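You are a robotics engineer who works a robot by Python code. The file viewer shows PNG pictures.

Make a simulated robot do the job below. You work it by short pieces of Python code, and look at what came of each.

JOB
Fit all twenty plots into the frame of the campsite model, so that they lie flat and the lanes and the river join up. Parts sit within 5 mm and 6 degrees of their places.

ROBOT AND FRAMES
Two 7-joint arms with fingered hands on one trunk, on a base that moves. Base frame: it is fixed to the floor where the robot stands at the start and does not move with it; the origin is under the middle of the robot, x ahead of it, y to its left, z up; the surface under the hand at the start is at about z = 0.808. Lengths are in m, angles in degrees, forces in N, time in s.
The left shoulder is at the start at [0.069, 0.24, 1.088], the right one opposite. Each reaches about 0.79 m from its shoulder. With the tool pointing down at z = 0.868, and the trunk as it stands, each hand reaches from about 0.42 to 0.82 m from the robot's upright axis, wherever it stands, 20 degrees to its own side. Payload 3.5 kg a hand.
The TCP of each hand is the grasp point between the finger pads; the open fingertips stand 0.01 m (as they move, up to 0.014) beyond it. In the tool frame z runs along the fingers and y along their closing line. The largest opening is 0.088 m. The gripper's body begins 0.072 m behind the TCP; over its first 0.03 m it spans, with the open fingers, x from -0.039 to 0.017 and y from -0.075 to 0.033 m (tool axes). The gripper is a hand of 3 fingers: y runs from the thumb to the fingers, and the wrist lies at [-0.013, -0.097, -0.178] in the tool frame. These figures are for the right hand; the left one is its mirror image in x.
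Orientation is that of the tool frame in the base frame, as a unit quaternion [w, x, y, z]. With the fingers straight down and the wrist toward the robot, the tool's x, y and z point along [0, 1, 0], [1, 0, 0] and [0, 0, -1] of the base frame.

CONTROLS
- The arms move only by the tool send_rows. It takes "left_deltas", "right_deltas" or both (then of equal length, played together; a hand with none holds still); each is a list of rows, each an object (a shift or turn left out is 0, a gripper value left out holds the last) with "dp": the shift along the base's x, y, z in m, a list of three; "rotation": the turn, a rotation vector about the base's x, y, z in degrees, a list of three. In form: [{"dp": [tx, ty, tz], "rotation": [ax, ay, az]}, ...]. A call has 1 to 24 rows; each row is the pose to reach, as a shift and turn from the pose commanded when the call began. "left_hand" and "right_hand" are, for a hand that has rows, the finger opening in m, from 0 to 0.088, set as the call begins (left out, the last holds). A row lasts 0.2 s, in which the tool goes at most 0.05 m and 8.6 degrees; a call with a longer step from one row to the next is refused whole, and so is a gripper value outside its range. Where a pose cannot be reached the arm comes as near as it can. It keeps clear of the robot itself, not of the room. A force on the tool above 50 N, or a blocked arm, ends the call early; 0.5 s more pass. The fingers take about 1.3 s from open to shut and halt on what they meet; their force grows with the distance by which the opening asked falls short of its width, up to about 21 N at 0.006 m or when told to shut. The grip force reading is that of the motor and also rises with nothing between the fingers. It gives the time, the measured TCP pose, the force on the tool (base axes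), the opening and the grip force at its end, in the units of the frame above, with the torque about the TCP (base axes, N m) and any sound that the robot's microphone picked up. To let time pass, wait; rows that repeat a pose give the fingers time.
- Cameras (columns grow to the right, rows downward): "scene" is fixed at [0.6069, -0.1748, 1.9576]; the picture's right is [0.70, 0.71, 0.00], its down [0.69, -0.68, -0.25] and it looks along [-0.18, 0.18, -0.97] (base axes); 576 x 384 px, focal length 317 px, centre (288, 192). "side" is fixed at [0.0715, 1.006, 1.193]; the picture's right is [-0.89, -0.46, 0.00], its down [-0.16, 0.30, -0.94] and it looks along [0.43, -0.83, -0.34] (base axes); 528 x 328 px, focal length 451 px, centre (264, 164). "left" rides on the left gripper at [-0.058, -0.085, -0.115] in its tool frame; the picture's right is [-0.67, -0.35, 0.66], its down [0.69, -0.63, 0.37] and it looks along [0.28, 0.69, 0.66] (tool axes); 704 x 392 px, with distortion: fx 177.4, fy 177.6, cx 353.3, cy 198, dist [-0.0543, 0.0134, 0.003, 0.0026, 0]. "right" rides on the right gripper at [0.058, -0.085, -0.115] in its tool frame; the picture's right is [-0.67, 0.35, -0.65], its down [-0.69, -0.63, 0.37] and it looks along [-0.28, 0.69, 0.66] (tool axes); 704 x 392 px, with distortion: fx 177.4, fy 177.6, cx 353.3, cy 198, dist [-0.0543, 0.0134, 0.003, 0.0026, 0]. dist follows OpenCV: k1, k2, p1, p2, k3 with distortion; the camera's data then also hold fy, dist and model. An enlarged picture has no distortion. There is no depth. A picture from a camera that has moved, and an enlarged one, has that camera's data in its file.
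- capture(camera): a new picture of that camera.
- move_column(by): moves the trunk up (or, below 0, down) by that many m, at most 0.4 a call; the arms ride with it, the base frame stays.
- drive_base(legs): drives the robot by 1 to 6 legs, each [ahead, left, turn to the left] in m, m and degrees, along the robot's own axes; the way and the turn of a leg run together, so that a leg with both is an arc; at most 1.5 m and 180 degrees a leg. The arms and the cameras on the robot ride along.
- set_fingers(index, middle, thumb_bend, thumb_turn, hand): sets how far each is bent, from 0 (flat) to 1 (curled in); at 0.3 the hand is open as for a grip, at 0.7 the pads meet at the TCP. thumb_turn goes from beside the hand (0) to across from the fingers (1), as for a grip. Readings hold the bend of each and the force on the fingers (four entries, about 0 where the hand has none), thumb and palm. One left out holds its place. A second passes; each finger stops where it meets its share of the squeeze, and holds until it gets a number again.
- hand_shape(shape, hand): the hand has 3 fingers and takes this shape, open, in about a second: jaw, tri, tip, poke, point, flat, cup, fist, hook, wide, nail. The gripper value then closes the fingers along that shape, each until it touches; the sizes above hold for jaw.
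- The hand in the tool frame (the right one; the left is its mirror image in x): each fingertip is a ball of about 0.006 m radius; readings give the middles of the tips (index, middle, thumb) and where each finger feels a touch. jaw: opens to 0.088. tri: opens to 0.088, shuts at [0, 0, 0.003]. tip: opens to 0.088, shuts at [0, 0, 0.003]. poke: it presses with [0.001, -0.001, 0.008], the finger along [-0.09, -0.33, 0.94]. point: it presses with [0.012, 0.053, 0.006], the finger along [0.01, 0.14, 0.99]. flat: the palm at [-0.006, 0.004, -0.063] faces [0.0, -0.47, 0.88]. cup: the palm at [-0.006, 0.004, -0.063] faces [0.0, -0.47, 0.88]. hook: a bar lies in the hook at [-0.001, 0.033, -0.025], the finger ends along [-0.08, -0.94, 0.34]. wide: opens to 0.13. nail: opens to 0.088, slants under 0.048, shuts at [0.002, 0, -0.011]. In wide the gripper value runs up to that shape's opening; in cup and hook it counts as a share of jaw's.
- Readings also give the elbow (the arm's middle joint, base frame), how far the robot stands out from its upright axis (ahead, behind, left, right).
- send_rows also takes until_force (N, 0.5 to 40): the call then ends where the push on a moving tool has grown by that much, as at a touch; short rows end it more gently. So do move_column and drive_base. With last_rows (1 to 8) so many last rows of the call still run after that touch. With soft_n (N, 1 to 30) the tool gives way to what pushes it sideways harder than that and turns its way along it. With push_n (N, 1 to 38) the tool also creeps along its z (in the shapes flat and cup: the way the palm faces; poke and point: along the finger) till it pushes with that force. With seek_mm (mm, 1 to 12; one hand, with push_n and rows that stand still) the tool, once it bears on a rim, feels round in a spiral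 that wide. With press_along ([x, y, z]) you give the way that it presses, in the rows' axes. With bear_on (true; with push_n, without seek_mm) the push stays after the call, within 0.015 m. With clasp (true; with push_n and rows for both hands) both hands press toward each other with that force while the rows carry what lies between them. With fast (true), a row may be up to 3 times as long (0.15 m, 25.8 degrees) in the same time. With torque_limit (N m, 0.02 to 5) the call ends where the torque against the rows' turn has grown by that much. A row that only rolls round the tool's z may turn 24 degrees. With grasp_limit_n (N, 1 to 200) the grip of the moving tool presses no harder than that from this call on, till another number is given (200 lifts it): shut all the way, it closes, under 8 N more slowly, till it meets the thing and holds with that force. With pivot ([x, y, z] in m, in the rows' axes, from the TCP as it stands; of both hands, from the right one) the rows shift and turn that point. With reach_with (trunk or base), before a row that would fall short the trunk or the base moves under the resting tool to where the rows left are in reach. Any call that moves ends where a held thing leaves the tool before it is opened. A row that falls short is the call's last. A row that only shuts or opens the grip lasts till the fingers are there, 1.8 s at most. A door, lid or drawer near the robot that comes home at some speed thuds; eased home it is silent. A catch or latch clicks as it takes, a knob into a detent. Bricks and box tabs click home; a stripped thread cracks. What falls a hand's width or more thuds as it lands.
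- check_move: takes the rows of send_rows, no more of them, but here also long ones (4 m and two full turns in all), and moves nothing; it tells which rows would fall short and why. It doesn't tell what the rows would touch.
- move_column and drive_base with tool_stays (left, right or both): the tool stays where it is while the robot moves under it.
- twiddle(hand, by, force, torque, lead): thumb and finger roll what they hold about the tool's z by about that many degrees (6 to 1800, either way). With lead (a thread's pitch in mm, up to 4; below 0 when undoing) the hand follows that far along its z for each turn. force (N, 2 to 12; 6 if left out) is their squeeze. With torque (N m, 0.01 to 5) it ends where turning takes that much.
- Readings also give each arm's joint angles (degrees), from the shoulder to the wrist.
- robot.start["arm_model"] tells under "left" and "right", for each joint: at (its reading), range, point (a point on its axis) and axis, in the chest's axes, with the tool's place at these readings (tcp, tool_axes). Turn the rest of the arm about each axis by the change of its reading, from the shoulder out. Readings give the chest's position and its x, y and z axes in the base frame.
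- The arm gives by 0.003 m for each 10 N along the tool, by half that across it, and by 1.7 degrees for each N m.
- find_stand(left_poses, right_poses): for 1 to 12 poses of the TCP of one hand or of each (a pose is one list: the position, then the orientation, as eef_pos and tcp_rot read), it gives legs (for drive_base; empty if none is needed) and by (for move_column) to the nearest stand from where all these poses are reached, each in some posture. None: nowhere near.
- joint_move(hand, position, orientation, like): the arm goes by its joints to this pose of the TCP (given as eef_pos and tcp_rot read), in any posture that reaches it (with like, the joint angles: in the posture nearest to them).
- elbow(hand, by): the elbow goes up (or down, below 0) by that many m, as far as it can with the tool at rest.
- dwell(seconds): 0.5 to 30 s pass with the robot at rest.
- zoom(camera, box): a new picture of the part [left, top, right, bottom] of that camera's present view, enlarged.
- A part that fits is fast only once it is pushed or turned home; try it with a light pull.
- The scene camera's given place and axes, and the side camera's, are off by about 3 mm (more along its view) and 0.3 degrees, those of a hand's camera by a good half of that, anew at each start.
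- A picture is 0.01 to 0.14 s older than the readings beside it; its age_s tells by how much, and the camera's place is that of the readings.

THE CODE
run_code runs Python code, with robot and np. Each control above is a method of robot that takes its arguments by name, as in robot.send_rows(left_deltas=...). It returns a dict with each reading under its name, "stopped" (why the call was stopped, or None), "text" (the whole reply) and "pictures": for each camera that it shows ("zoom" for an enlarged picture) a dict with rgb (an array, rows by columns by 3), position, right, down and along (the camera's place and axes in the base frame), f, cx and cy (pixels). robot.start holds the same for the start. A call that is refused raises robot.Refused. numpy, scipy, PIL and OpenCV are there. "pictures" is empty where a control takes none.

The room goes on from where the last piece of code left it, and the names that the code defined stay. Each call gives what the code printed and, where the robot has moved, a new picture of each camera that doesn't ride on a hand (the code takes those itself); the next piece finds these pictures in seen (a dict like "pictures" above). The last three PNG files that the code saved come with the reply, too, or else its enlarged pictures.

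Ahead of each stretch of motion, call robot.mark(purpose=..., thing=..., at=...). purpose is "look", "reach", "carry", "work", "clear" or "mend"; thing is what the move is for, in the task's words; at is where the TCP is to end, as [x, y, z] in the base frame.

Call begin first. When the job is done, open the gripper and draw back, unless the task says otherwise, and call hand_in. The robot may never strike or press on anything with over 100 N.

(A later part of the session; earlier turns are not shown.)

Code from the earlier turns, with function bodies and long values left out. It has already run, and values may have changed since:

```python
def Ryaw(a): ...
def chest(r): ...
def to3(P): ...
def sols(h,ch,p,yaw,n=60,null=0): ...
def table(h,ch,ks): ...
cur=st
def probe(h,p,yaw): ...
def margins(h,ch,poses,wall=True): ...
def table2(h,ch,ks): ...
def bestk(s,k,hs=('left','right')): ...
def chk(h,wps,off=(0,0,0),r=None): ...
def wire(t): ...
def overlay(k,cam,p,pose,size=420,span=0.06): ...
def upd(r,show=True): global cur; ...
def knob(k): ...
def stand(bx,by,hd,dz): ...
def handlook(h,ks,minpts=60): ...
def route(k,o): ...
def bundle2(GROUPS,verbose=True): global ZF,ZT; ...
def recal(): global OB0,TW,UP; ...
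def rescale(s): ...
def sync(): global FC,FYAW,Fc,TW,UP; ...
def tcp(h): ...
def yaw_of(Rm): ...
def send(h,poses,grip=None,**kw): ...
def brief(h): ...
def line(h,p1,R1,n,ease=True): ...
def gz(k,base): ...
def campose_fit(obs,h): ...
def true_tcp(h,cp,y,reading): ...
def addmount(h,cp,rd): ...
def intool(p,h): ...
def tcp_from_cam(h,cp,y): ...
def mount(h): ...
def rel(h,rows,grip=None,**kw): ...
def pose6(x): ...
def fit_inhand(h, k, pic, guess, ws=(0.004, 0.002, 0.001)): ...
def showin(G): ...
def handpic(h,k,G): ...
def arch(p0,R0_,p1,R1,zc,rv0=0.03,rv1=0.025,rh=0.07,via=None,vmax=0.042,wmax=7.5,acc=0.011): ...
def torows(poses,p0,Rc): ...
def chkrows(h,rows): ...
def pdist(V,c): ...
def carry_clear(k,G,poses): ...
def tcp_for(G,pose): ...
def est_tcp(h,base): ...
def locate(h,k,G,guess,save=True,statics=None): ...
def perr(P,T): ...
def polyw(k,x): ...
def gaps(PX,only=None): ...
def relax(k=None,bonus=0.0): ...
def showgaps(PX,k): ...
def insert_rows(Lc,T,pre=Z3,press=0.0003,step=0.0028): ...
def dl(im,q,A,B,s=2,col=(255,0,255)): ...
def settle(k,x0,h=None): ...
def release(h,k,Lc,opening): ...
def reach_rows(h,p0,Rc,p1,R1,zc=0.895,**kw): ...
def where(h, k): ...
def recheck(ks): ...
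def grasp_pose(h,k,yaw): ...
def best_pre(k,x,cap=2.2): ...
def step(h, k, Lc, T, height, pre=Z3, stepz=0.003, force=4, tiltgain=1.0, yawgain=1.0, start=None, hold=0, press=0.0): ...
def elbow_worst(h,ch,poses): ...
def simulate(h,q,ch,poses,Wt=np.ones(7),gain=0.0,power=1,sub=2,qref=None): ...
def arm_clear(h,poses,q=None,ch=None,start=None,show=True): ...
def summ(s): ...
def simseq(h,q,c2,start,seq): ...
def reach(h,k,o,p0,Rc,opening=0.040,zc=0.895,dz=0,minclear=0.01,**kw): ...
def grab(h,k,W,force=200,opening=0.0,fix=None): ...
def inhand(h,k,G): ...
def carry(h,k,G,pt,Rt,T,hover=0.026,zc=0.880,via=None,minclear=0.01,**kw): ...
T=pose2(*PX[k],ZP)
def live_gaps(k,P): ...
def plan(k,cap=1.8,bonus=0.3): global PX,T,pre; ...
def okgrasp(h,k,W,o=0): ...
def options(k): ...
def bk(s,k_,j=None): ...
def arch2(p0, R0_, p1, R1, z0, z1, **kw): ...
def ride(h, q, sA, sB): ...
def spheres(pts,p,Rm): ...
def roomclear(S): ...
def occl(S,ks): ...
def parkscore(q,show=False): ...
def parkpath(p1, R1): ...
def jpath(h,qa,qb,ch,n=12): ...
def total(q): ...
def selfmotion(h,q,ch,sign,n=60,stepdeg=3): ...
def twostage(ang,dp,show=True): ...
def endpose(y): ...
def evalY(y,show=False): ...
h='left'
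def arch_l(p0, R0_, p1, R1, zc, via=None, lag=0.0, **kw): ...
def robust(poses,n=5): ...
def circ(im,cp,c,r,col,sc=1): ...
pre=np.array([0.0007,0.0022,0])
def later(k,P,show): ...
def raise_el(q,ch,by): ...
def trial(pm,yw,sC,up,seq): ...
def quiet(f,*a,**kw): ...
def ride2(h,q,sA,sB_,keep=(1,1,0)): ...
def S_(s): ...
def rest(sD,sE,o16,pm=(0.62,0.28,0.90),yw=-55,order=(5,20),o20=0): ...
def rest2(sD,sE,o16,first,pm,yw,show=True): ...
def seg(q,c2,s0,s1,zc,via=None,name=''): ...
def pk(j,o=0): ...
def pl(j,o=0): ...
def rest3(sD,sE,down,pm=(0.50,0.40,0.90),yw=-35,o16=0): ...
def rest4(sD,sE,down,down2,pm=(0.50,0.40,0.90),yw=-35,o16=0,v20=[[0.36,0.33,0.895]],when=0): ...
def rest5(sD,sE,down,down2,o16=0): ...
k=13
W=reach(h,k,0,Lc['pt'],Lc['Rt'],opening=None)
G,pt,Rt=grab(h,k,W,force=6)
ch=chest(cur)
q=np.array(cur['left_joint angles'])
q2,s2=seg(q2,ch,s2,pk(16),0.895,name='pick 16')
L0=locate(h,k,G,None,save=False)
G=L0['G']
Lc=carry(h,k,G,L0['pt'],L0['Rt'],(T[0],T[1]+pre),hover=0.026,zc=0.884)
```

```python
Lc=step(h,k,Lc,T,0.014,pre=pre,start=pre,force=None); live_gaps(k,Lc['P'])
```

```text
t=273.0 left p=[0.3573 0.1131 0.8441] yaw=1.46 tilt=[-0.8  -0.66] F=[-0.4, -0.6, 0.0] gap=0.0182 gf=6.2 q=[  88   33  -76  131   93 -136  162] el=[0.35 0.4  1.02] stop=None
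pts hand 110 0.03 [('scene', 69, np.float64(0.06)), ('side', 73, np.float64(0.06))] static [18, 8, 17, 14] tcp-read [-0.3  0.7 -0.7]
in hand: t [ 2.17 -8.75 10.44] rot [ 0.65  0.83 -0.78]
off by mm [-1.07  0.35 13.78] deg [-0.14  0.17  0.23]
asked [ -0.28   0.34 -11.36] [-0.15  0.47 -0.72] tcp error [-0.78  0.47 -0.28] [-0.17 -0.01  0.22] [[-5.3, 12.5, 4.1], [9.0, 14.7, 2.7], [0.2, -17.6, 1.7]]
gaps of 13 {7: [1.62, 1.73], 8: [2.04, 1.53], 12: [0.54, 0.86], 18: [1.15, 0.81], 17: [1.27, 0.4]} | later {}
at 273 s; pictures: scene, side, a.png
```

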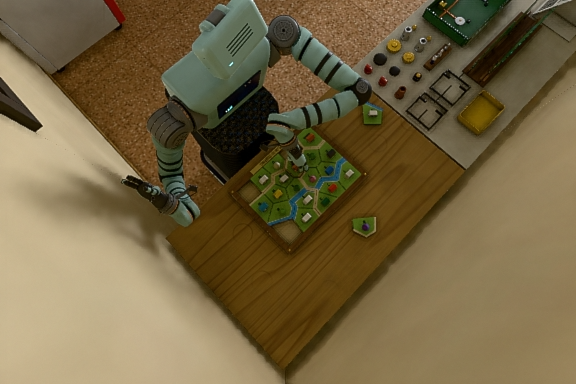

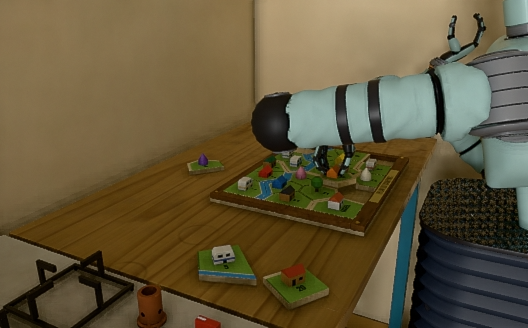

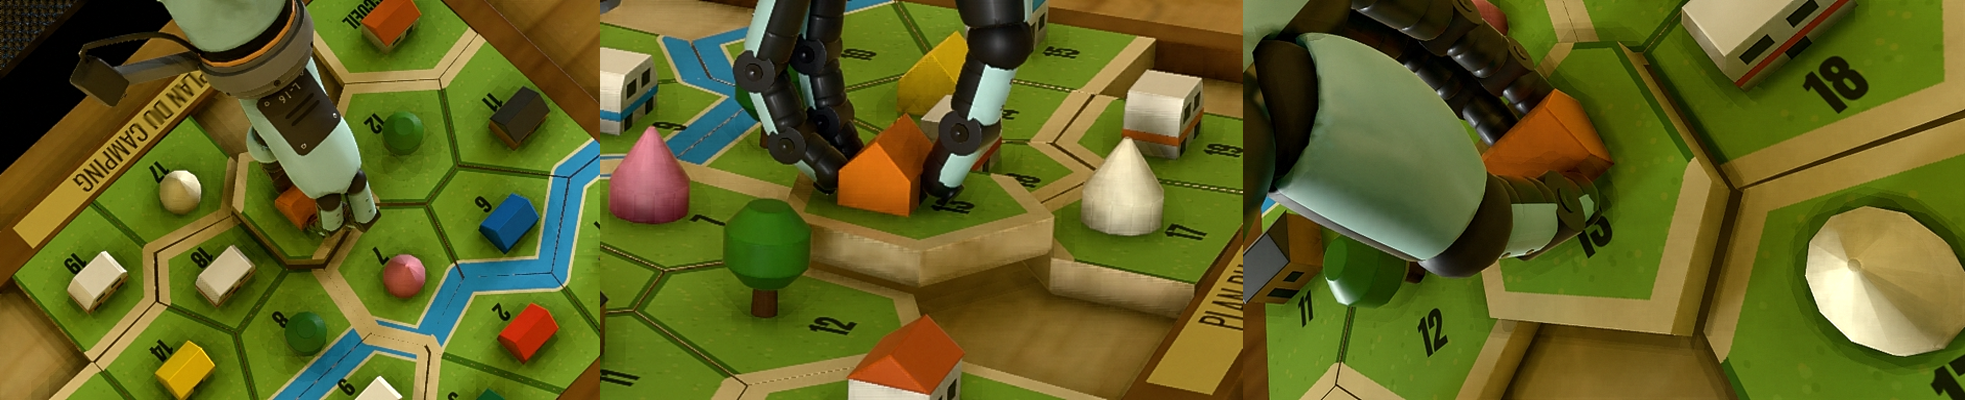

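```python
Lc=step(h,k,Lc,T,0.0,stepz=0.0025,tiltgain=0); live_gaps(k,Lc['P']); later(k,Lc['P'],[16])
```

```text
t=274.7 left p=[0.3598 0.1126 0.8307] yaw=1.46 tilt=[-0.88 -0.74] F=[0.1, 0.7, 0.4] gap=0.0182 gf=6.0 q=[  86   32  -77  130   90 -135  160] el=[0.35 0.4  1.01] stop=None
pts hand 110 0.05 [('scene', 69, np.float64(0.08)), ('side', 86, np.float64(0.03))] static [18, 8, 17, 14] tcp-read [-0.1 -0.  -0.5]
in hand: t [ 2.24 -8.69 10.27] rot [ 0.99  0.81 -0.71]
off by mm [-0.15 -0.92  0.05] deg [0.11 0.09 0.29]
asked [  1.07  -0.38 -13.78] [ 0.   -0.   -0.23] tcp error [-0.21 -0.94 -0.1 ] [-0.09 -0.07  0.22] [[-5.3, 12.5, 4.1], [9.0, 14.7, 2.7], [0.2, -17.6, 1.7]]
gaps of 13 {7: [0.92, 1.09], 8: [0.51, 0.03], 12: [1.58, 1.95], 18: [-0.03, -0.44], 17: [1.26, 0.35]} | later {}
gaps of 16 {0: [1.15, 1.04], 12: [0.9, 0.84], 13: [1.17, 0.79], 17: [1.67, 0.91], -1: [0.74, 0.69]} | later {}
at 275 s; pictures: scene, side, a.png
```

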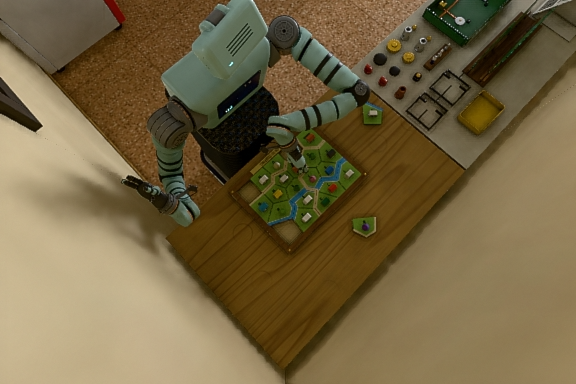

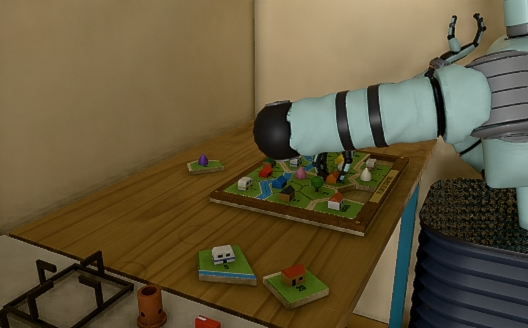

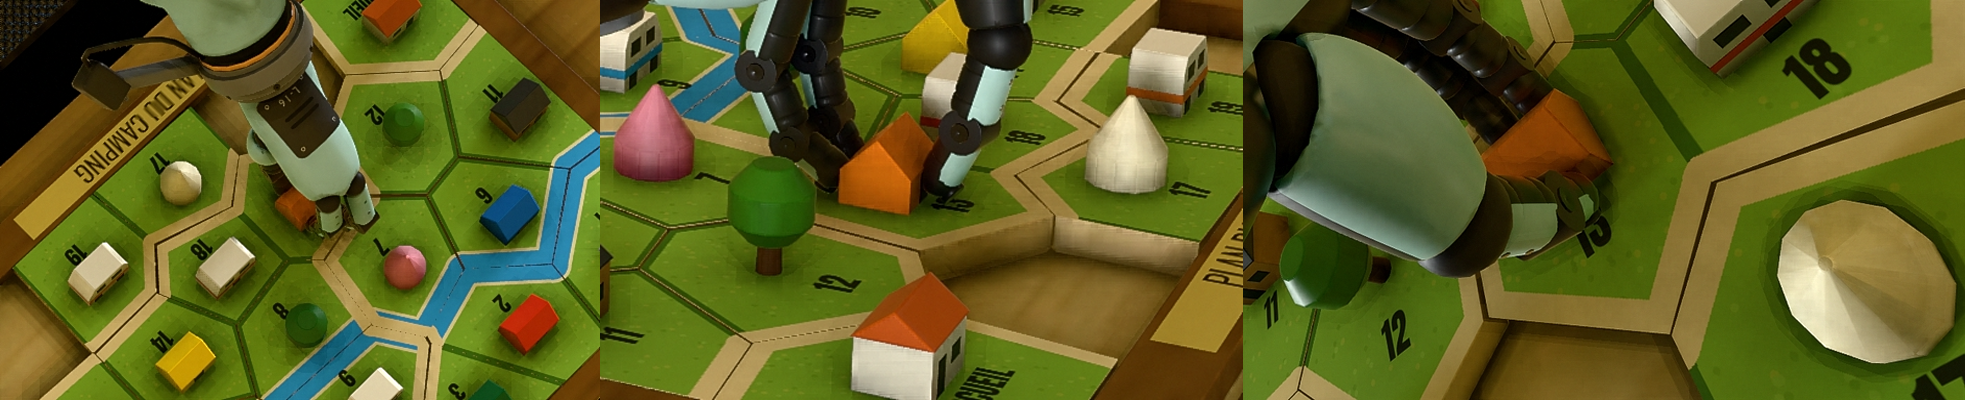

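```python
release(h,k,Lc,0.039)
ch=chest(cur); q=np.array(cur['left_joint angles']); st=(Lc['pt'],Lc['Rt'])
for up in (0,0.02,0.04):
    q2,s2=seg(raise_el(q,ch,up),ch,st,pk(5),0.888,via=[[0.45,0.29,0.892]],name='pick 5'); q2,s2=seg(q2,ch,s2,pl(5),0.9,name='place 5')
```

```text
t=275.9 left p=[0.3598 0.1125 0.8304] yaw=1.46 tilt=[-0.88 -0.74] F=[0.0, 0.0, -0.2] gap=0.0396 gf=0.1 q=[  86   32  -77  130   89 -135  160] el=[0.35 0.4  1.01] stop=None
shift on release [ 0.11 -0.07 -0.02] 67 0.06 off target [-0.03 -0.99  0.27]
gaps of 13 {7: [0.82, 0.97], 8: [0.36, -0.13], 12: [1.65, 2.01], 18: [-0.13, -0.51], 17: [1.3, 0.41]} | later {}
pick 5    n=16 clear 0.106 joints 8 min|q6| 62 max q2 91 maxstep 20 end [  5  83   2 111 115 -62 -12] [0.07 0.65 1.03]
place 5   n=21 clear 0.105 joints 15 min|q6| 59 max q2 95 maxstep 17 end [  96   -1  -68   61   69 -102  113] [0.33 0.21 1.02]
pick 5    n=16 clear 0.125 joints 8 min|q6| 36 max q2 110 maxstep 28 end [ 27 105 -36 113 130 -36 -30] [0.1  0.64 1.13]
place 5   n=21 clear 0.111 joints 15 min|q6| 36 max q2 112 maxstep 25 end [  97   -1  -70   61   71 -100  114] [0.33 0.21 1.03]
pick 5    n=16 clear 0.125 joints 7 min|q6| 33 max q2 110 maxstep 26 end [ 46 106 -56 114 132 -33 -34] [0.1  0.64 1.14]
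place 5   n=21 clear 0.111 joints 14 min|q6| 34 max q2 111 maxstep 23 end [100   0 -75  61  75 -97 115] [0.33 0.21 1.04]
at 276 s; pictures: scene, side, 1440_zoom.png
```

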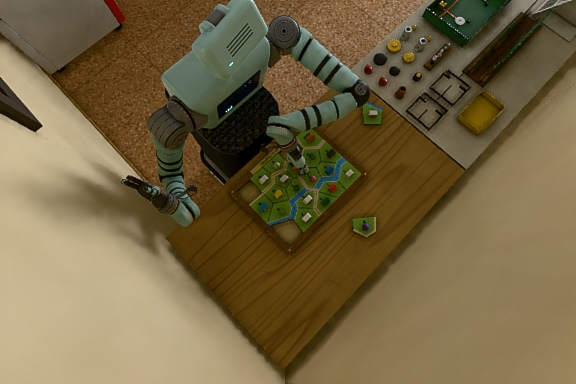

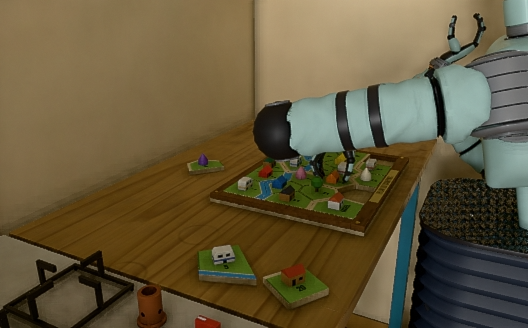

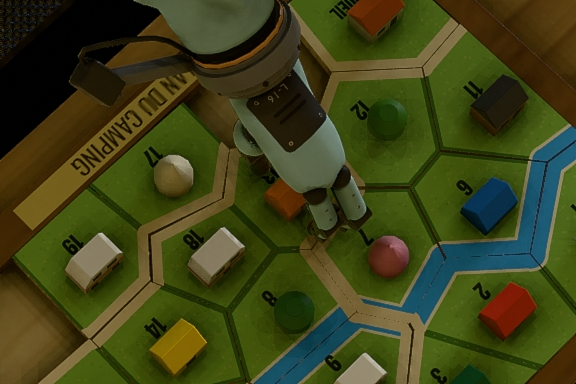

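```python
k=5
W=reach(h,k,0,Lc['pt'],Lc['Rt'],opening=None,zc=0.89,via=[[0.45,0.29,0.894]])
if W: print(okgrasp(h,k,W)); recheck([13,18,17,8,7,12,19,14,4,10])
```

```text
arm: table 0.141 wall 0.500 knobs 0.106 joints 7 end [  5  81   4 111 114 -64 -11] [0.07 0.64 1.02]
t=279.8 left p=[0.407  0.4895 0.8257] yaw=-44.72 tilt=[0.06 0.15] F=[0.4, -1.0, -0.6] gap=0.0391 gf=0.1 q=[  7  79   4 111 113 -68  -9] el=[0.07 0.64 1.  ] stop=None
seen [(5, 189), (11, 194), (1, 211)] knob foot in tool [ 0.2 -0.9 13.3] yaw diff -0.04
tcp off plan [ 0.86  1.64 -0.24]
True
13 moved [ 0.04 -0.02  0.05] 176 0.06  off nominal [ 0.29 -0.86  0.66]
18 moved [-0.01 -0.56  0.45] 174 0.05  off nominal [ 0.76 -0.1   0.61]
17 moved [-0.   -0.    0.02] 209 0.11  off nominal [ 0.1  -0.91 -0.8 ]
8 moved [ 0.09 -0.09 -0.03] 193 0.05  off nominal [ 0.44 -0.17  0.56]
7 moved [ 0. -0.  0.] 181 0.05  off nominal [ 0.77 -0.77  0.61]
12 moved [-0.    0.    0.01] 202 0.07  off nominal [-0.14  0.24 -0.02]
19 moved [-0.    0.    0.01] 220 0.05  off nominal [-0.24 -0.52  0.15]
14 moved [0.01 0.01 0.  ] 210 0.06  off nominal [-0.27 -0.02  1.01]
4 moved [ 0.09  0.02 -0.13] 239 0.07  off nominal [-0.37 -0.18 -0.21]
10 moved [-0.  0.  0.] 235 0.06  off nominal [-0.59 -0.26  0.33]
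at 280 s; pictures: scene, side, b.png
```

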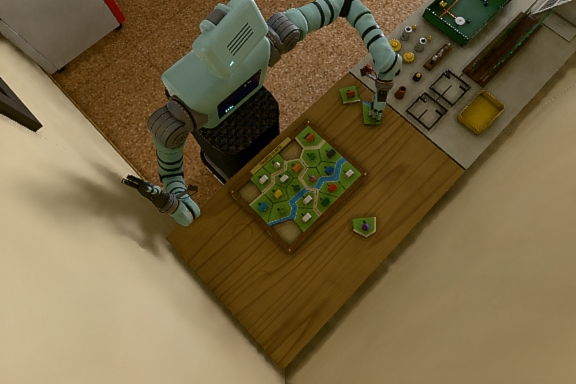

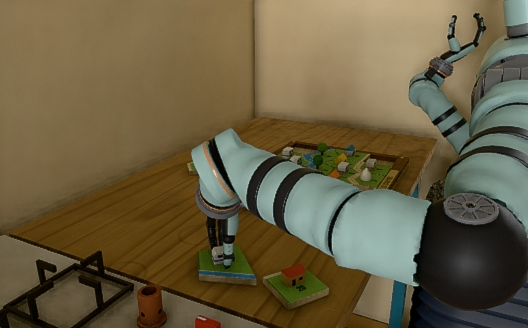

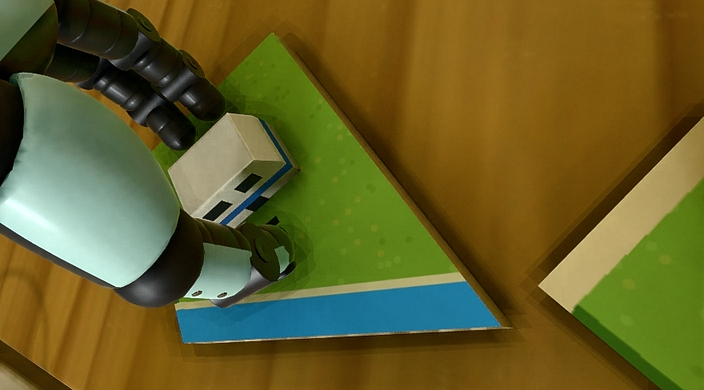

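```python
plan(k); G,pt,Rt=grab(h,k,W,force=6)
if cur[h+'_finger forces'][4]>1.5: Lc=carry(h,k,G,pt,Rt,(T[0],T[1]+pre),hover=0.026,zc=0.884)
```

```text
gaps of 5 {4: [0.94, 1.03], 10: [0.78, 1.01], -1: [0.83, 1.11, 1.01, 0.72]} | later {}
pre [0. 0. 0.] clearance 0.72
t=282.3 left p=[0.4073 0.4873 0.8259] yaw=-44.72 tilt=[0.12 0.3 ] F=[-0.6, 0.8, -0.1] gap=0.0165 gf=6.4 q=[  7  79   4 111 113 -68  -8] el=[0.07 0.65 1.01] stop=None
[[-0.0054, 0.0129, 0.0028], [0.0095, 0.0139, 0.0036], [-0.0014, -0.0132, 0.0017]] [[-0.0049, 0.0095, 0.0026], [0.0088, 0.0084, 0.003], [-0.0007, -0.009, 0.0024]] [3.4, 1.4, 0.1, 0.1, 4.9, 0.0]
in hand: t [ 0.23 -6.93 13.28] rot [ 0.04 -0.18  0.04]
in hand: t [ 0.23 -7.02 13.5 ] rot [-0.2  -0.42  1.57]
196 0.009
20 rows, clearance (np.float64(0.0118), 10) OK
arm: table 0.145 wall 0.315 knobs 0.102 joints 15 end [  95   -2  -67   60   69 -102  110] [0.33 0.22 1.01]
t=287.4 left p=[ 0.5038 -0.0757  0.8587] yaw=-1.78 tilt=[0.09 0.4 ] F=[-0.1, -0.8, -0.3] gap=0.0166 gf=6.0 q=[  96   -1  -64   62   70 -105  111] el=[0.33 0.22 1.03] stop=None
pts hand 195 0.04 [('scene', 203, np.float64(0.09)), ('side', 179, np.float64(0.11))] static [10, 4, 9, 3] tcp-read [ 1.1 -0.9 -0.2]
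in hand: t [ 0.74 -7.03 13.72] rot [-0.93 -0.58  0.18]
off by mm [-0.66 -1.31 25.75] deg [-0.59 -0.22 -1.73]
tcp off plan [-0.68 -1.9  -0.02] [[-5.4, 12.9, 2.8], [9.5, 13.9, 3.6], [-0.1, -12.8, 1.7]] [3.1, 1.6, 0.0, 0.0, 4.8, 0.0]
at 287 s; pictures: scene, side, b.png, a.png
```

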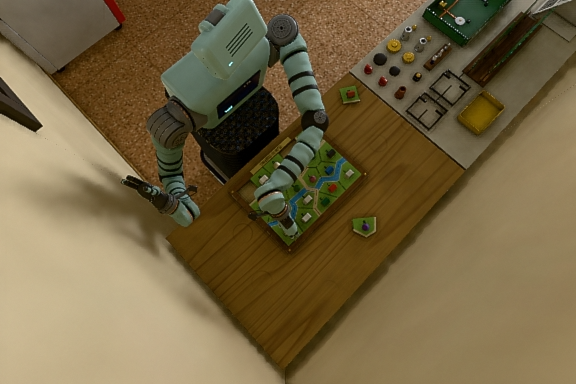

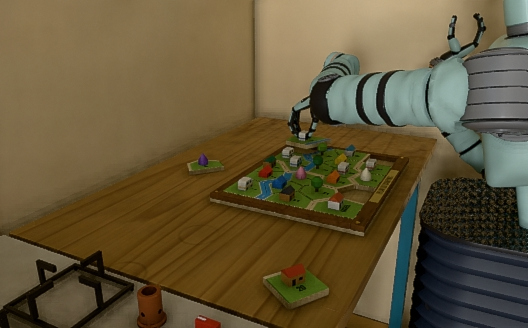

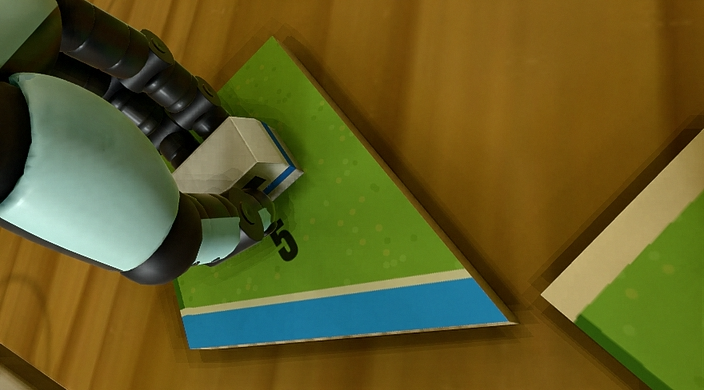

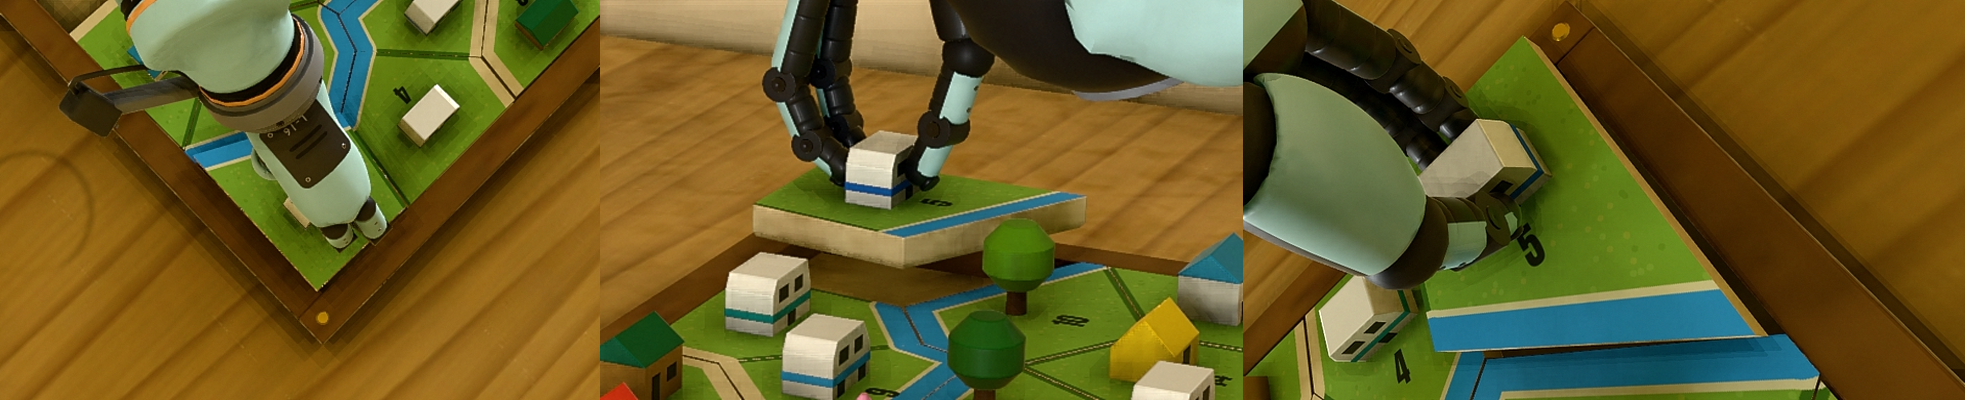

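```python
o_=np.array([0,-0.0006,0]); Lc=step(h,k,Lc,T,0.0142,pre=o_,start=o_,force=None); live_gaps(k,Lc['P'])
```

```text
t=288.6 left p=[ 0.5067 -0.0749  0.8479] yaw=0.17 tilt=[0.89 0.73] F=[-1.0, 0.3, -0.3] gap=0.0166 gf=6.3 q=[  98   -2  -68   60   73 -103  113] el=[0.33 0.21 1.03] stop=None
pts hand 195 0.02 [('scene', 204, np.float64(0.08)), ('side', 150, np.float64(0.08))] static [10, 4, 9, 3] tcp-read [ 0.9 -0.1 -1.5]
in hand: t [ 0.14 -6.92 13.7 ] rot [-0.6  -0.3   2.07]
off by mm [ 1.11 -1.13 14.1 ] deg [0.48 0.31 2.01]
asked [  0.74   0.78 -11.59] [0.59 0.22 1.73] tcp error [ 1.02  0.05 -0.11] [0.14 0.05 0.12] [[-5.7, 13.9, 3.6], [9.6, 13.2, 2.7], [-1.1, -13.3, 2.2]]
gaps of 5 {4: [0.5, 2.88], 10: [4.21, 1.36], -1: [1.01, -1.12, 1.5, -2.4]} | later {}
at 289 s; pictures: scene, side, a.png
```

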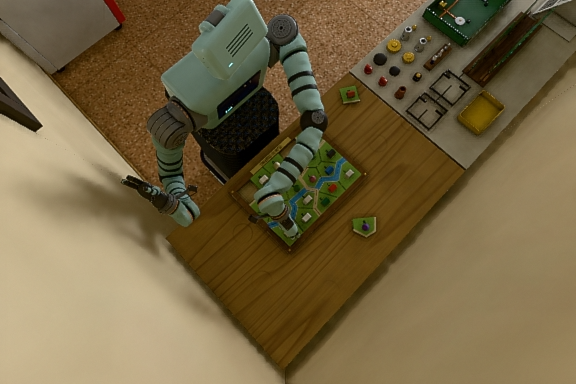

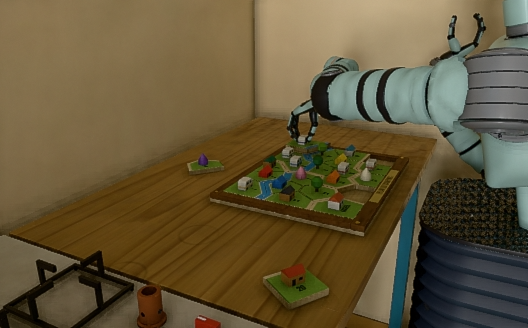

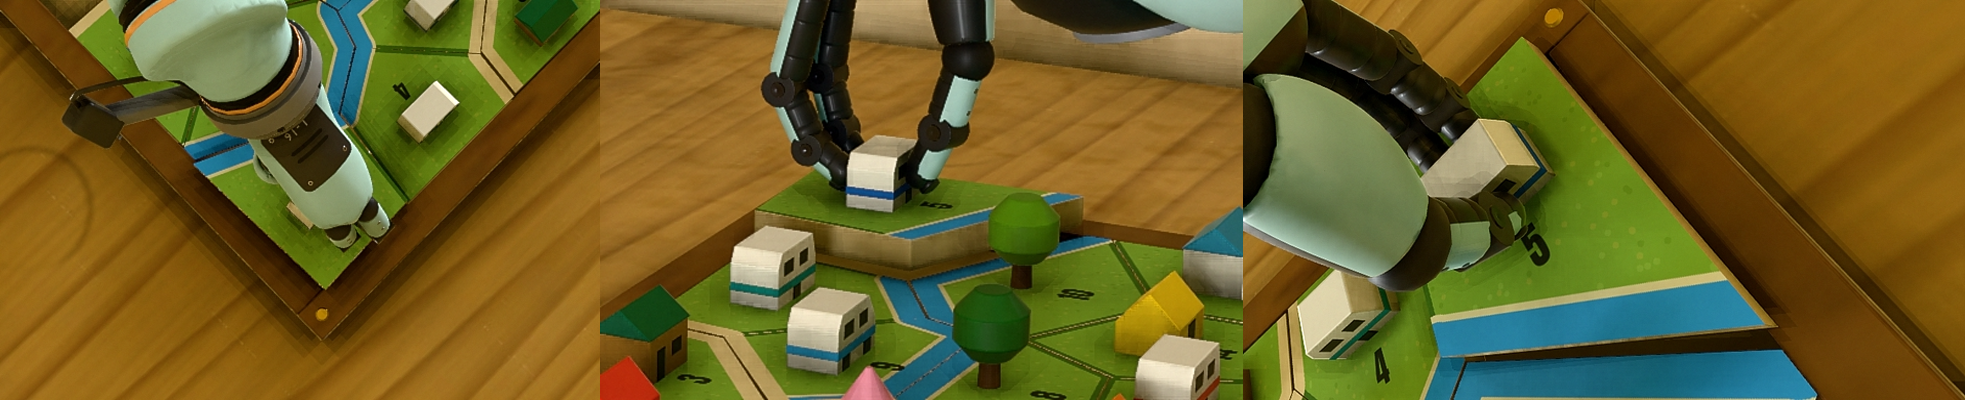

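```python
o_=np.array([0.0003,-0.0003,0]); Lc=step(h,k,Lc,T,0.0136,pre=o_,start=o_,force=None,tiltgain=0.5); live_gaps(k,Lc['P'])
```

```text
t=289.2 left p=[ 0.5057 -0.0737  0.8477] yaw=-1.78 tilt=[0.89 0.23] F=[0.1, -1.3, 0.3] gap=0.0166 gf=6.2 q=[  98    0  -68   62   73 -102  112] el=[0.33 0.22 1.03] stop=None
pts hand 195 0.02 [('scene', 204, np.float64(0.08)), ('side', 142, np.float64(0.1))] static [10, 4, 9, 3] tcp-read [ 0.2 -0.5 -1.2]
in hand: t [-1.000e-02 -6.860e+00  1.383e+01] rot [-0.53 -0.26  2.64]
off by mm [ 0.19 -0.23 14.15] deg [0.37 0.11 0.67]
asked [-0.87  0.64 -0.48] [-0.24 -0.16 -2.01] tcp error [-0.18  0.21  0.69] [ 0.05 -0.08  0.1 ] [[-5.7, 13.9, 3.6], [9.6, 13.2, 2.7], [-1.1, -13.3, 2.2]]
gaps of 5 {4: [0.63, 1.49], 10: [1.68, 0.88], -1: [1.06, 0.54, 1.35, -0.14]} | later {}
at 289 s; pictures: scene, side, a.png
```

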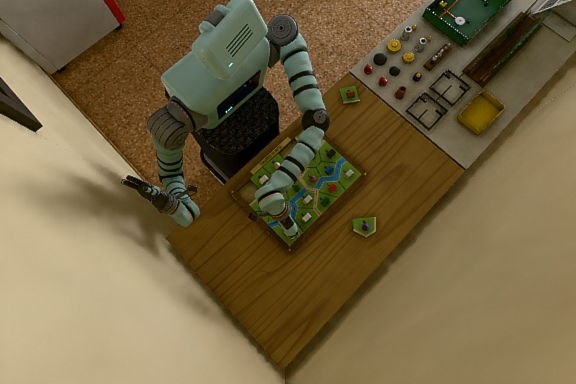

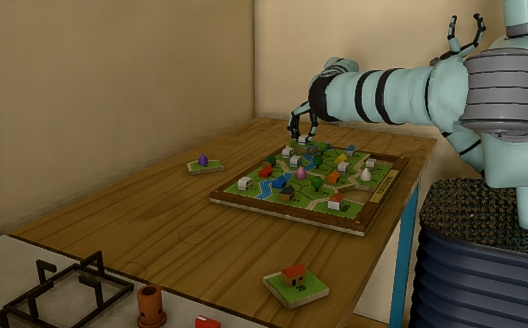

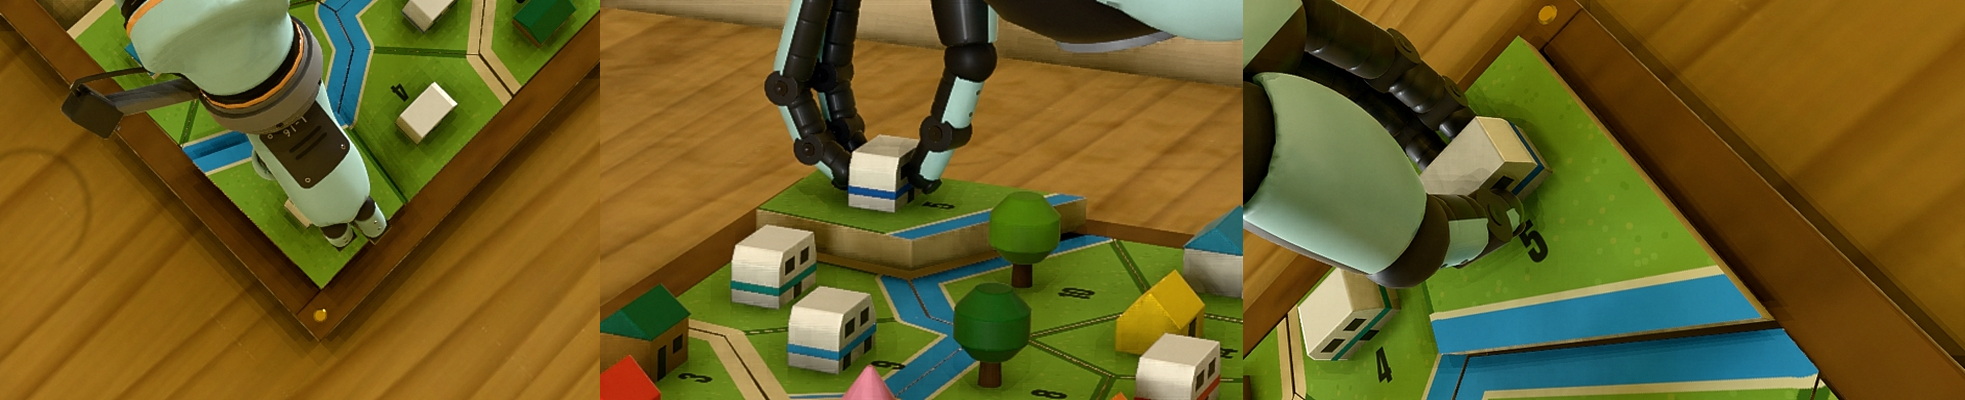

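```python
o_=np.array([0.0,0.0001,0]); Lc=step(h,k,Lc,T,0.0,pre=o_,start=o_,hold=1,stepz=0.0025,tiltgain=0,yawgain=1.25); live_gaps(k,Lc['P'])
```

```text
t=290.9 left p=[ 0.5041 -0.0737  0.8334] yaw=-2.75 tilt=[0.9  0.38] F=[0.4, 0.7, 1.0] gap=0.0166 gf=6.3 q=[  96   -1  -69   62   71 -100  110] el=[0.33 0.22 1.02] stop=None
pts hand 195 0.04 [('scene', 204, np.float64(0.08)), ('side', 113, np.float64(0.08))] static [10, 4, 9, 3] tcp-read [ 0.9 -0.8 -1.1]
in hand: t [-0.15 -7.03 13.15] rot [-1.14 -0.63  2.61]
off by mm [-0.61 -0.1   0.2 ] deg [-0.15 -0.2  -0.32]
asked [ -0.2    0.23 -14.15] [-0.   -0.   -0.84] tcp error [-0.42 -0.09 -0.49] [ 0.1   0.05 -0.12] [[-5.7, 13.9, 3.6], [9.6, 13.2, 2.7], [-1.1, -13.3, 2.2]]
gaps of 5 {4: [1.36, 1.08], 10: [-0.01, 0.72], -1: [1.21, 1.88, 0.64, 0.94]} | later {}
at 291 s; pictures: scene, side, a.png
```

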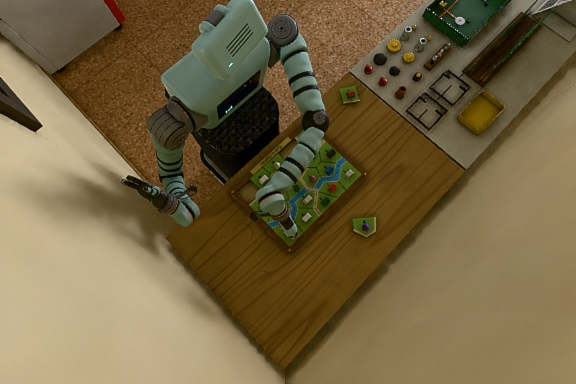

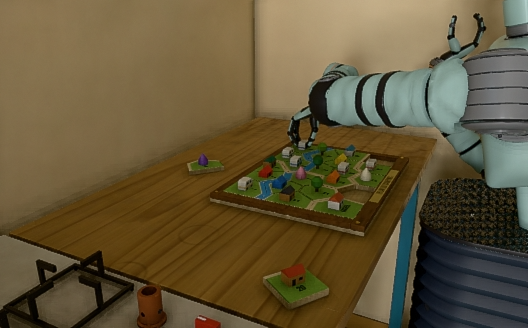

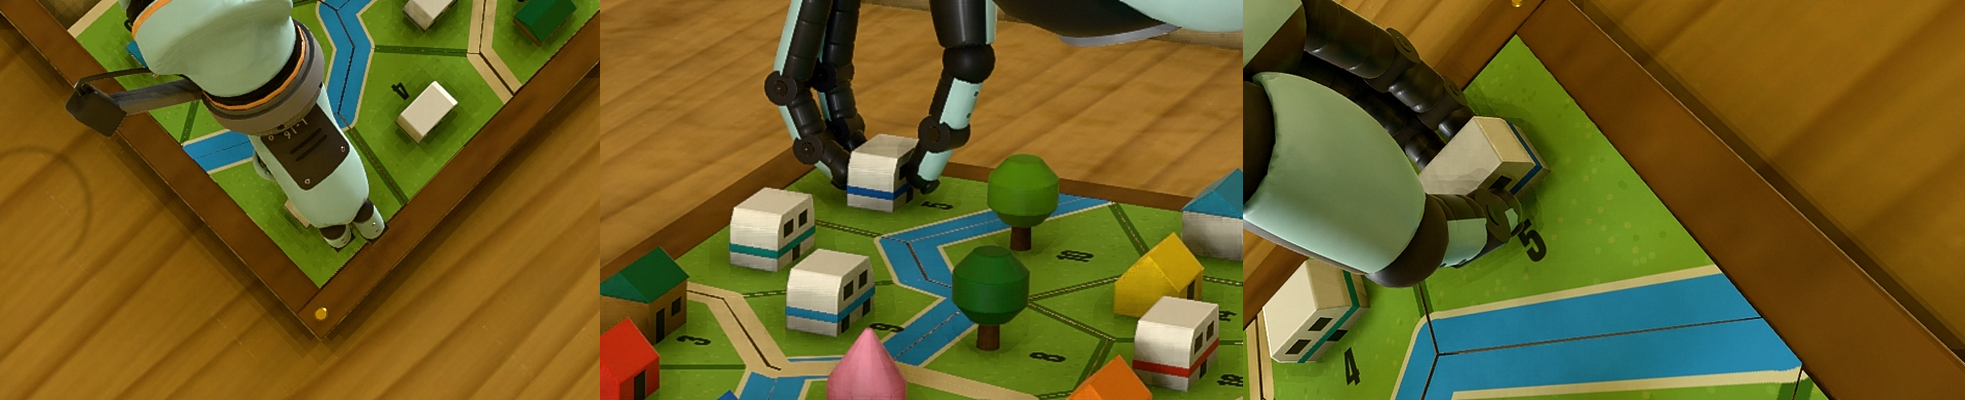

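```python
release(h,k,Lc,0.044)
k=16
W=reach(h,k,0,Lc['pt'],Lc['Rt'],opening=None)
if W: print(okgrasp(h,k,W)); recheck([5,4,10,15,13,17,12])
```

```text
t=292.4 left p=[ 0.5041 -0.0737  0.8334] yaw=-2.75 tilt=[0.9  0.38] F=[-0.5, 0.2, 0.4] gap=0.0423 gf=0.0 q=[  96   -1  -69   62   71 -100  110] el=[0.33 0.22 1.02] stop=None
shift on release [ 0.05 -0.06  0.01] 185 0.07 off target [-0.56 -0.15 -0.31]
gaps of 5 {4: [1.38, 1.12], 10: [0.03, 0.74], -1: [1.2, 1.86, 0.62, 0.9]} | later {}
arm: table 0.153 wall 0.314 knobs 0.112 joints 23 end [ 89  17 -49  32  88 -63   2] [0.36 0.32 1.02]
t=296.5 left p=[0.6867 0.1322 0.8243] yaw=-39.84 tilt=[-0.04  0.36] F=[1.1, 0.2, 0.7] gap=0.0423 gf=0.1 q=[ 89  17 -48  31  87 -63   3] el=[0.35 0.32 1.02] stop=None
seen [(16, 154)] knob foot in tool [ 2.7 -2.6 11.4] yaw diff 0.17
tcp off plan [ 0.48 -1.25  0.61]
True
5 moved [ 0.09  0.03 -0.02] 272 0.09  off nominal [-1.1  -0.54 -0.26]
4 moved [-0.   -0.    0.03] 239 0.06  off nominal [-0.37 -0.18 -0.18]
10 moved [-0.09  0.05 -0.16] 235 0.06  off nominal [-0.68 -0.22  0.16]
15 moved [-0.    0.01  0.01] 253 0.06  off nominal [-0.27 -0.09  0.37]
13 moved [ 0.    0.   -0.01] 176 0.06  off nominal [ 0.29 -0.86  0.65]
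17 moved [ 0.01 -0.01 -0.03] 209 0.11  off nominal [ 0.11 -0.91 -0.84]
12 moved [ 0.   -0.01 -0.01] 202 0.07  off nominal [-0.14  0.24 -0.03]
at 297 s; pictures: scene, side, b.png
```

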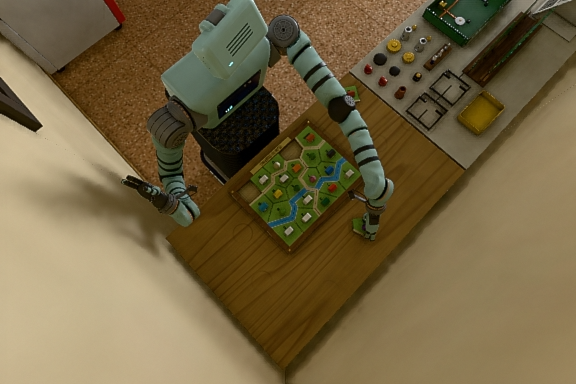

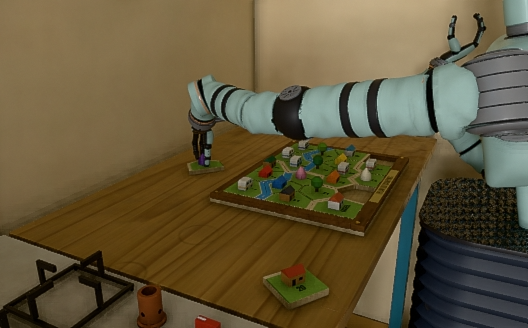

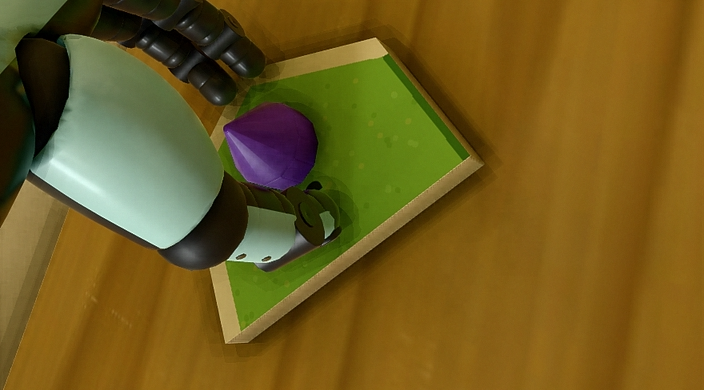

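```python
plan(k); G,pt,Rt=grab(h,k,W,force=6)
ch=chest(cur); q=np.array(cur['left_joint angles']); sD=(-0.0439,0.1075,-0.02)
for sE,down in (((-0.15,0.11,-0.02),-0.06),((-0.165,0.11,-0.02),-0.06),((-0.165,0.11,-0.02),0)):
    print(sE,down); q2,s2=seg(q,ch,(pt,Rt),(np.array([0.49,0.15,0.90]),Ryaw(-14)),0.9,name='toward')
    q2,pts,s2,err,lo=ride2(h,q2,sD,sE); c=S_(sE); q2=raise_el(q2,c,down)
    q2,s2=seg(q2,c,s2,tcp_for(G,T),0.9,name='place 16'); q2,s2=seg(q2,c,s2,pk(20),0.89,via=[[0.33,0.33,0.892]],name='pick 20'); q2,s2=seg(q2,c,s2,pl(20),0.9,via=[[0.34,0.22,0.9]],name='place 20')
```

```text
gaps of 16 {0: [1.2, 1.08], 12: [0.89, 0.83], 13: [1.3, 0.89], 17: [1.62, 0.86], -1: [0.76, 0.74]} | later {}
pre [0. 0. 0.] clearance 0.74
t=298.0 left p=[0.6866 0.1322 0.8242] yaw=-39.84 tilt=[-0.04  0.36] F=[-0.1, 0.0, -0.6] gap=0.0184 gf=3.8 q=[ 89  17 -47  31  87 -63   3] el=[0.35 0.32 1.02] stop=None
[[-0.0048, 0.0138, 0.0031], [0.009, 0.0144, 0.0042], [0.0006, -0.0171, 0.0025]] [[-0.0036, 0.01, 0.0029], [0.0081, 0.0115, 0.0042], [0.002, -0.0133, 0.0027]] [2.5, 1.1, 0.0, 0.0, 3.6, 0.1]
in hand: t [ 2.73 -8.65 11.4 ] rot [ 0.29 -0.06 -0.17]
in hand: t [ 3.07 -7.86 11.35] rot [ 0.45 -0.07 -0.34]
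153 0.017
(-0.15, 0.11, -0.02) -0.06
toward    n=11 clear 0.123 joints 30 min|q6| 64 max q2 45 maxstep 20 end [  84   45  -59  113   82 -103  100] [0.33 0.46 1.04]
place 16  n=8 clear 0.078 joints 16 min|q6| 120 max q2 39 maxstep 16 end [  70   37  -61  126   80 -132  136] [0.21 0.45 0.95]
pick 20   n=15 clear 0.082 joints 10 min|q6| 79 max q2 76 maxstep 16 end [  3  65  15 118  99 -79  10] [-0.06  0.63  0.94]
place 20  n=21 clear 0.110 joints 12 min|q6| 80 max q2 79 maxstep 13 end [  91    0  -71   82   78 -121  136] [0.22 0.23 1.  ]
(-0.165, 0.11, -0.02) -0.06
toward    n=11 clear 0.123 joints 30 min|q6| 64 max q2 45 maxstep 20 end [  84   45  -59  113   82 -103  100] [0.33 0.46 1.04]
place 16  n=8 clear 0.085 joints 19 min|q6| 119 max q2 39 maxstep 14 end [  69   37  -59  124   78 -129  131] [0.19 0.45 0.95]
pick 20   n=15 clear 0.087 joints 13 min|q6| 78 max q2 76 maxstep 16 end [  6  67  11 115  99 -78  10] [-0.06  0.63  0.95]
place 20  n=21 clear 0.113 joints 15 min|q6| 79 max q2 79 maxstep 13 end [  91    0  -69   79   75 -119  132] [0.21 0.23 1.  ]
(-0.165, 0.11, -0.02) 0
toward    n=11 clear 0.123 joints 30 min|q6| 64 max q2 45 maxstep 20 end [  84   45  -59  113   82 -103  100] [0.33 0.46 1.04]
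place 16  n=8 clear 0.127 joints 18 min|q6| 105 max q2 46 maxstep 13 end [  82   42  -72  124   78 -117  135] [0.21 0.45 1.01]
pick 20   n=15 clear 0.132 joints 12 min|q6| 27 max q2 112 maxstep 26 end [ 38 107 -50 117 109 -27  -5] [-0.02  0.64  1.14]
place 20  n=21 clear 0.135 joints 14 min|q6| 28 max q2 113 maxstep 23 end [  97    2  -76   80   80 -112  134] [0.21 0.23 1.03]
at 298 s; pictures: scene, side, b.png
```

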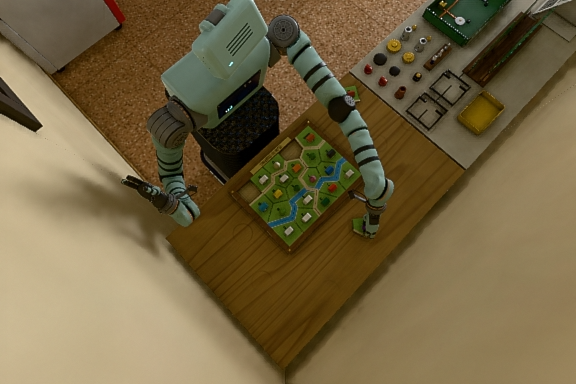

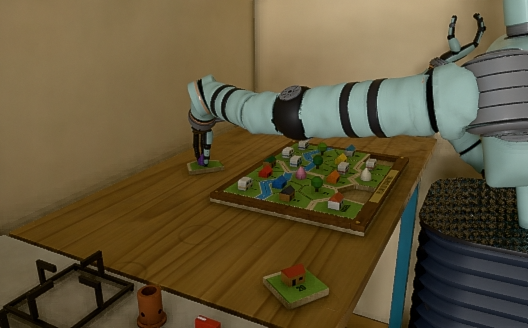

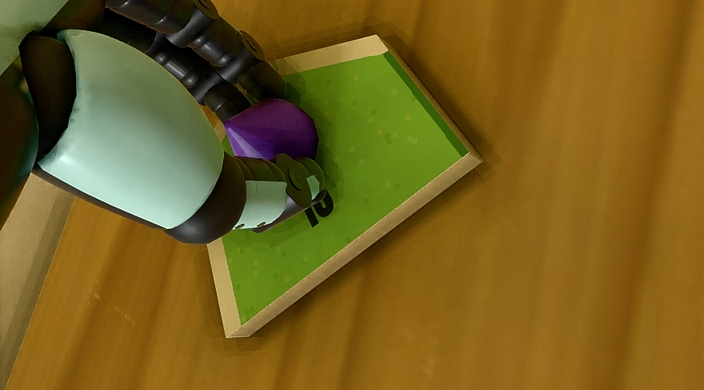

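```python
P=arch(pt,Rt,np.array([0.49,0.15,0.90]),Ryaw(-14),0.897); rows=torows(P,pt,Rt); c=chkrows(h,rows); cl=carry_clear(k,G,P); ca,_,_=arm_clear(h,P); print(len(rows),c,cl)
if c=='OK' and cl[0]>0.005 and ca>0.03:
    robot.mark(purpose='carry',thing='plot 16',at=[float(v) for v in tcp_for(G,T)[0]])
    rel(h,rows); G,_=inhand(h,k,G)
    if cur[h+'_finger forces'][4]>1.5:
        upd(robot.drive_base(legs=[[-0.121,0.002,0]]),False); brief(h); brief('right'); print(cur['robot x, y, heading']); G,_=inhand(h,k,G)
        if cur[h+'_finger forces'][4]>1.5 and cur['stopped'] is None:
            upd(robot.elbow(hand='left',by=-0.06),False); brief(h)
            L0=locate(h,k,G,None,save=False); G=L0['G']; showin(G)
            Lc=carry(h,k,G,L0['pt'],L0['Rt'],(T[0],T[1]+pre),hover=0.026,zc=0.884)
```

```text
arm: table 0.159 wall 0.559 knobs 0.122 joints 29 end [  84   45  -59  113   82 -103  100] [0.33 0.46 1.04]
11 OK (np.float64(0.0262), 7)
t=300.7 left p=[0.4881 0.1518 0.9011] yaw=-14.22 tilt=[0.02 0.16] F=[0.2, -0.1, -1.6] gap=0.0184 gf=5.8 q=[  85   46  -60  114   83 -102  100] el=[0.33 0.47 1.04] stop=None
in hand: t [ 3.57 -7.35 10.8 ] rot [0.8  0.23 1.67]
144 [[-4.9, 13.3, 3.6], [10.6, 14.8, 2.6], [0.0, -17.2, 2.0]] [3.9, 2.1, 0.0, 0.0, 5.5, 0.0]
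t=302.4 left p=[0.364  0.1527 0.9011] yaw=-14.22 tilt=[0.02 0.16] F=[-0.9, 0.0, 0.1] gap=0.0195 gf=5.5 q=[  86   46  -60  114   83 -102  100] el=[0.21 0.47 1.04] stop=None
t=302.4 right p=[ 0.0413 -0.2965  1.1533] yaw=-160.48 tilt=[-167.16  -59.07] F=[-0.4, -0.5, -1.1] gap=0.0386 gf=0.1 q=[  5  18  30 138  19  88 -10] el=[-0.1  -0.24  0.78] stop=None
[-0.1644, 0.1118, 0.5]
in hand: t [ 3.73 -7.52 10.7 ] rot [ 2.09 -0.48  1.31]
147 [[-4.9, 13.3, 3.6], [9.4, 14.7, 2.6], [0.0, -17.2, 2.0]] [3.7, 2.9, 0.0, 0.1, 6.1, 0.0]
t=303.2 left p=[0.3668 0.1531 0.9016] yaw=-14.22 tilt=[-0.12  0.34] F=[0.0, 0.4, -0.2] gap=0.0195 gf=5.7 q=[  74   38  -45  113   82 -117   98] el=[0.2  0.45 0.98] stop=None
pts hand 149 0.04 [('scene', 82, np.float64(0.07)), ('side', 80, np.float64(0.07))] static [13, 12, 18, 7] tcp-read [-0.8  0.3 -0.3]
in hand: t [ 3.62 -7.72 10.42] rot [ 1.63 -0.35  1.13]
6 rows, clearance (np.float64(0.0213), 12) OK
arm: table 0.088 wall 0.544 knobs 0.084 joints 18 end [  69   37  -59  125   77 -127  129] [0.19 0.45 0.95]
t=304.9 left p=[0.2994 0.1497 0.8568] yaw=-1.46 tilt=[-1.7   0.43] F=[0.8, 0.0, -1.2] gap=0.0195 gf=5.6 q=[  73   38  -57  126   84 -130  132] el=[0.2  0.45 0.97] stop=None
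pts hand 151 0.03 [('scene', 90, np.float64(0.07))] static [17, 13, 18, 19] tcp-read [-0.2  0.2 -1. ]
in hand: t [ 3.72 -7.59 10.66] rot [ 1.94 -0.5   1.3 ]
off by mm [-0.31  0.62 25.45] deg [ 0.29 -0.34 -0.06]
tcp off plan [-0.49  0.5  -0.28] [[-4.9, 13.3, 3.6], [9.4, 14.7, 2.6], [0.0, -17.2, 2.0]] [3.4, 3.0, 0.0, 0.1, 5.9, 0.0]
at 305 s; pictures: scene, side, a.png
```

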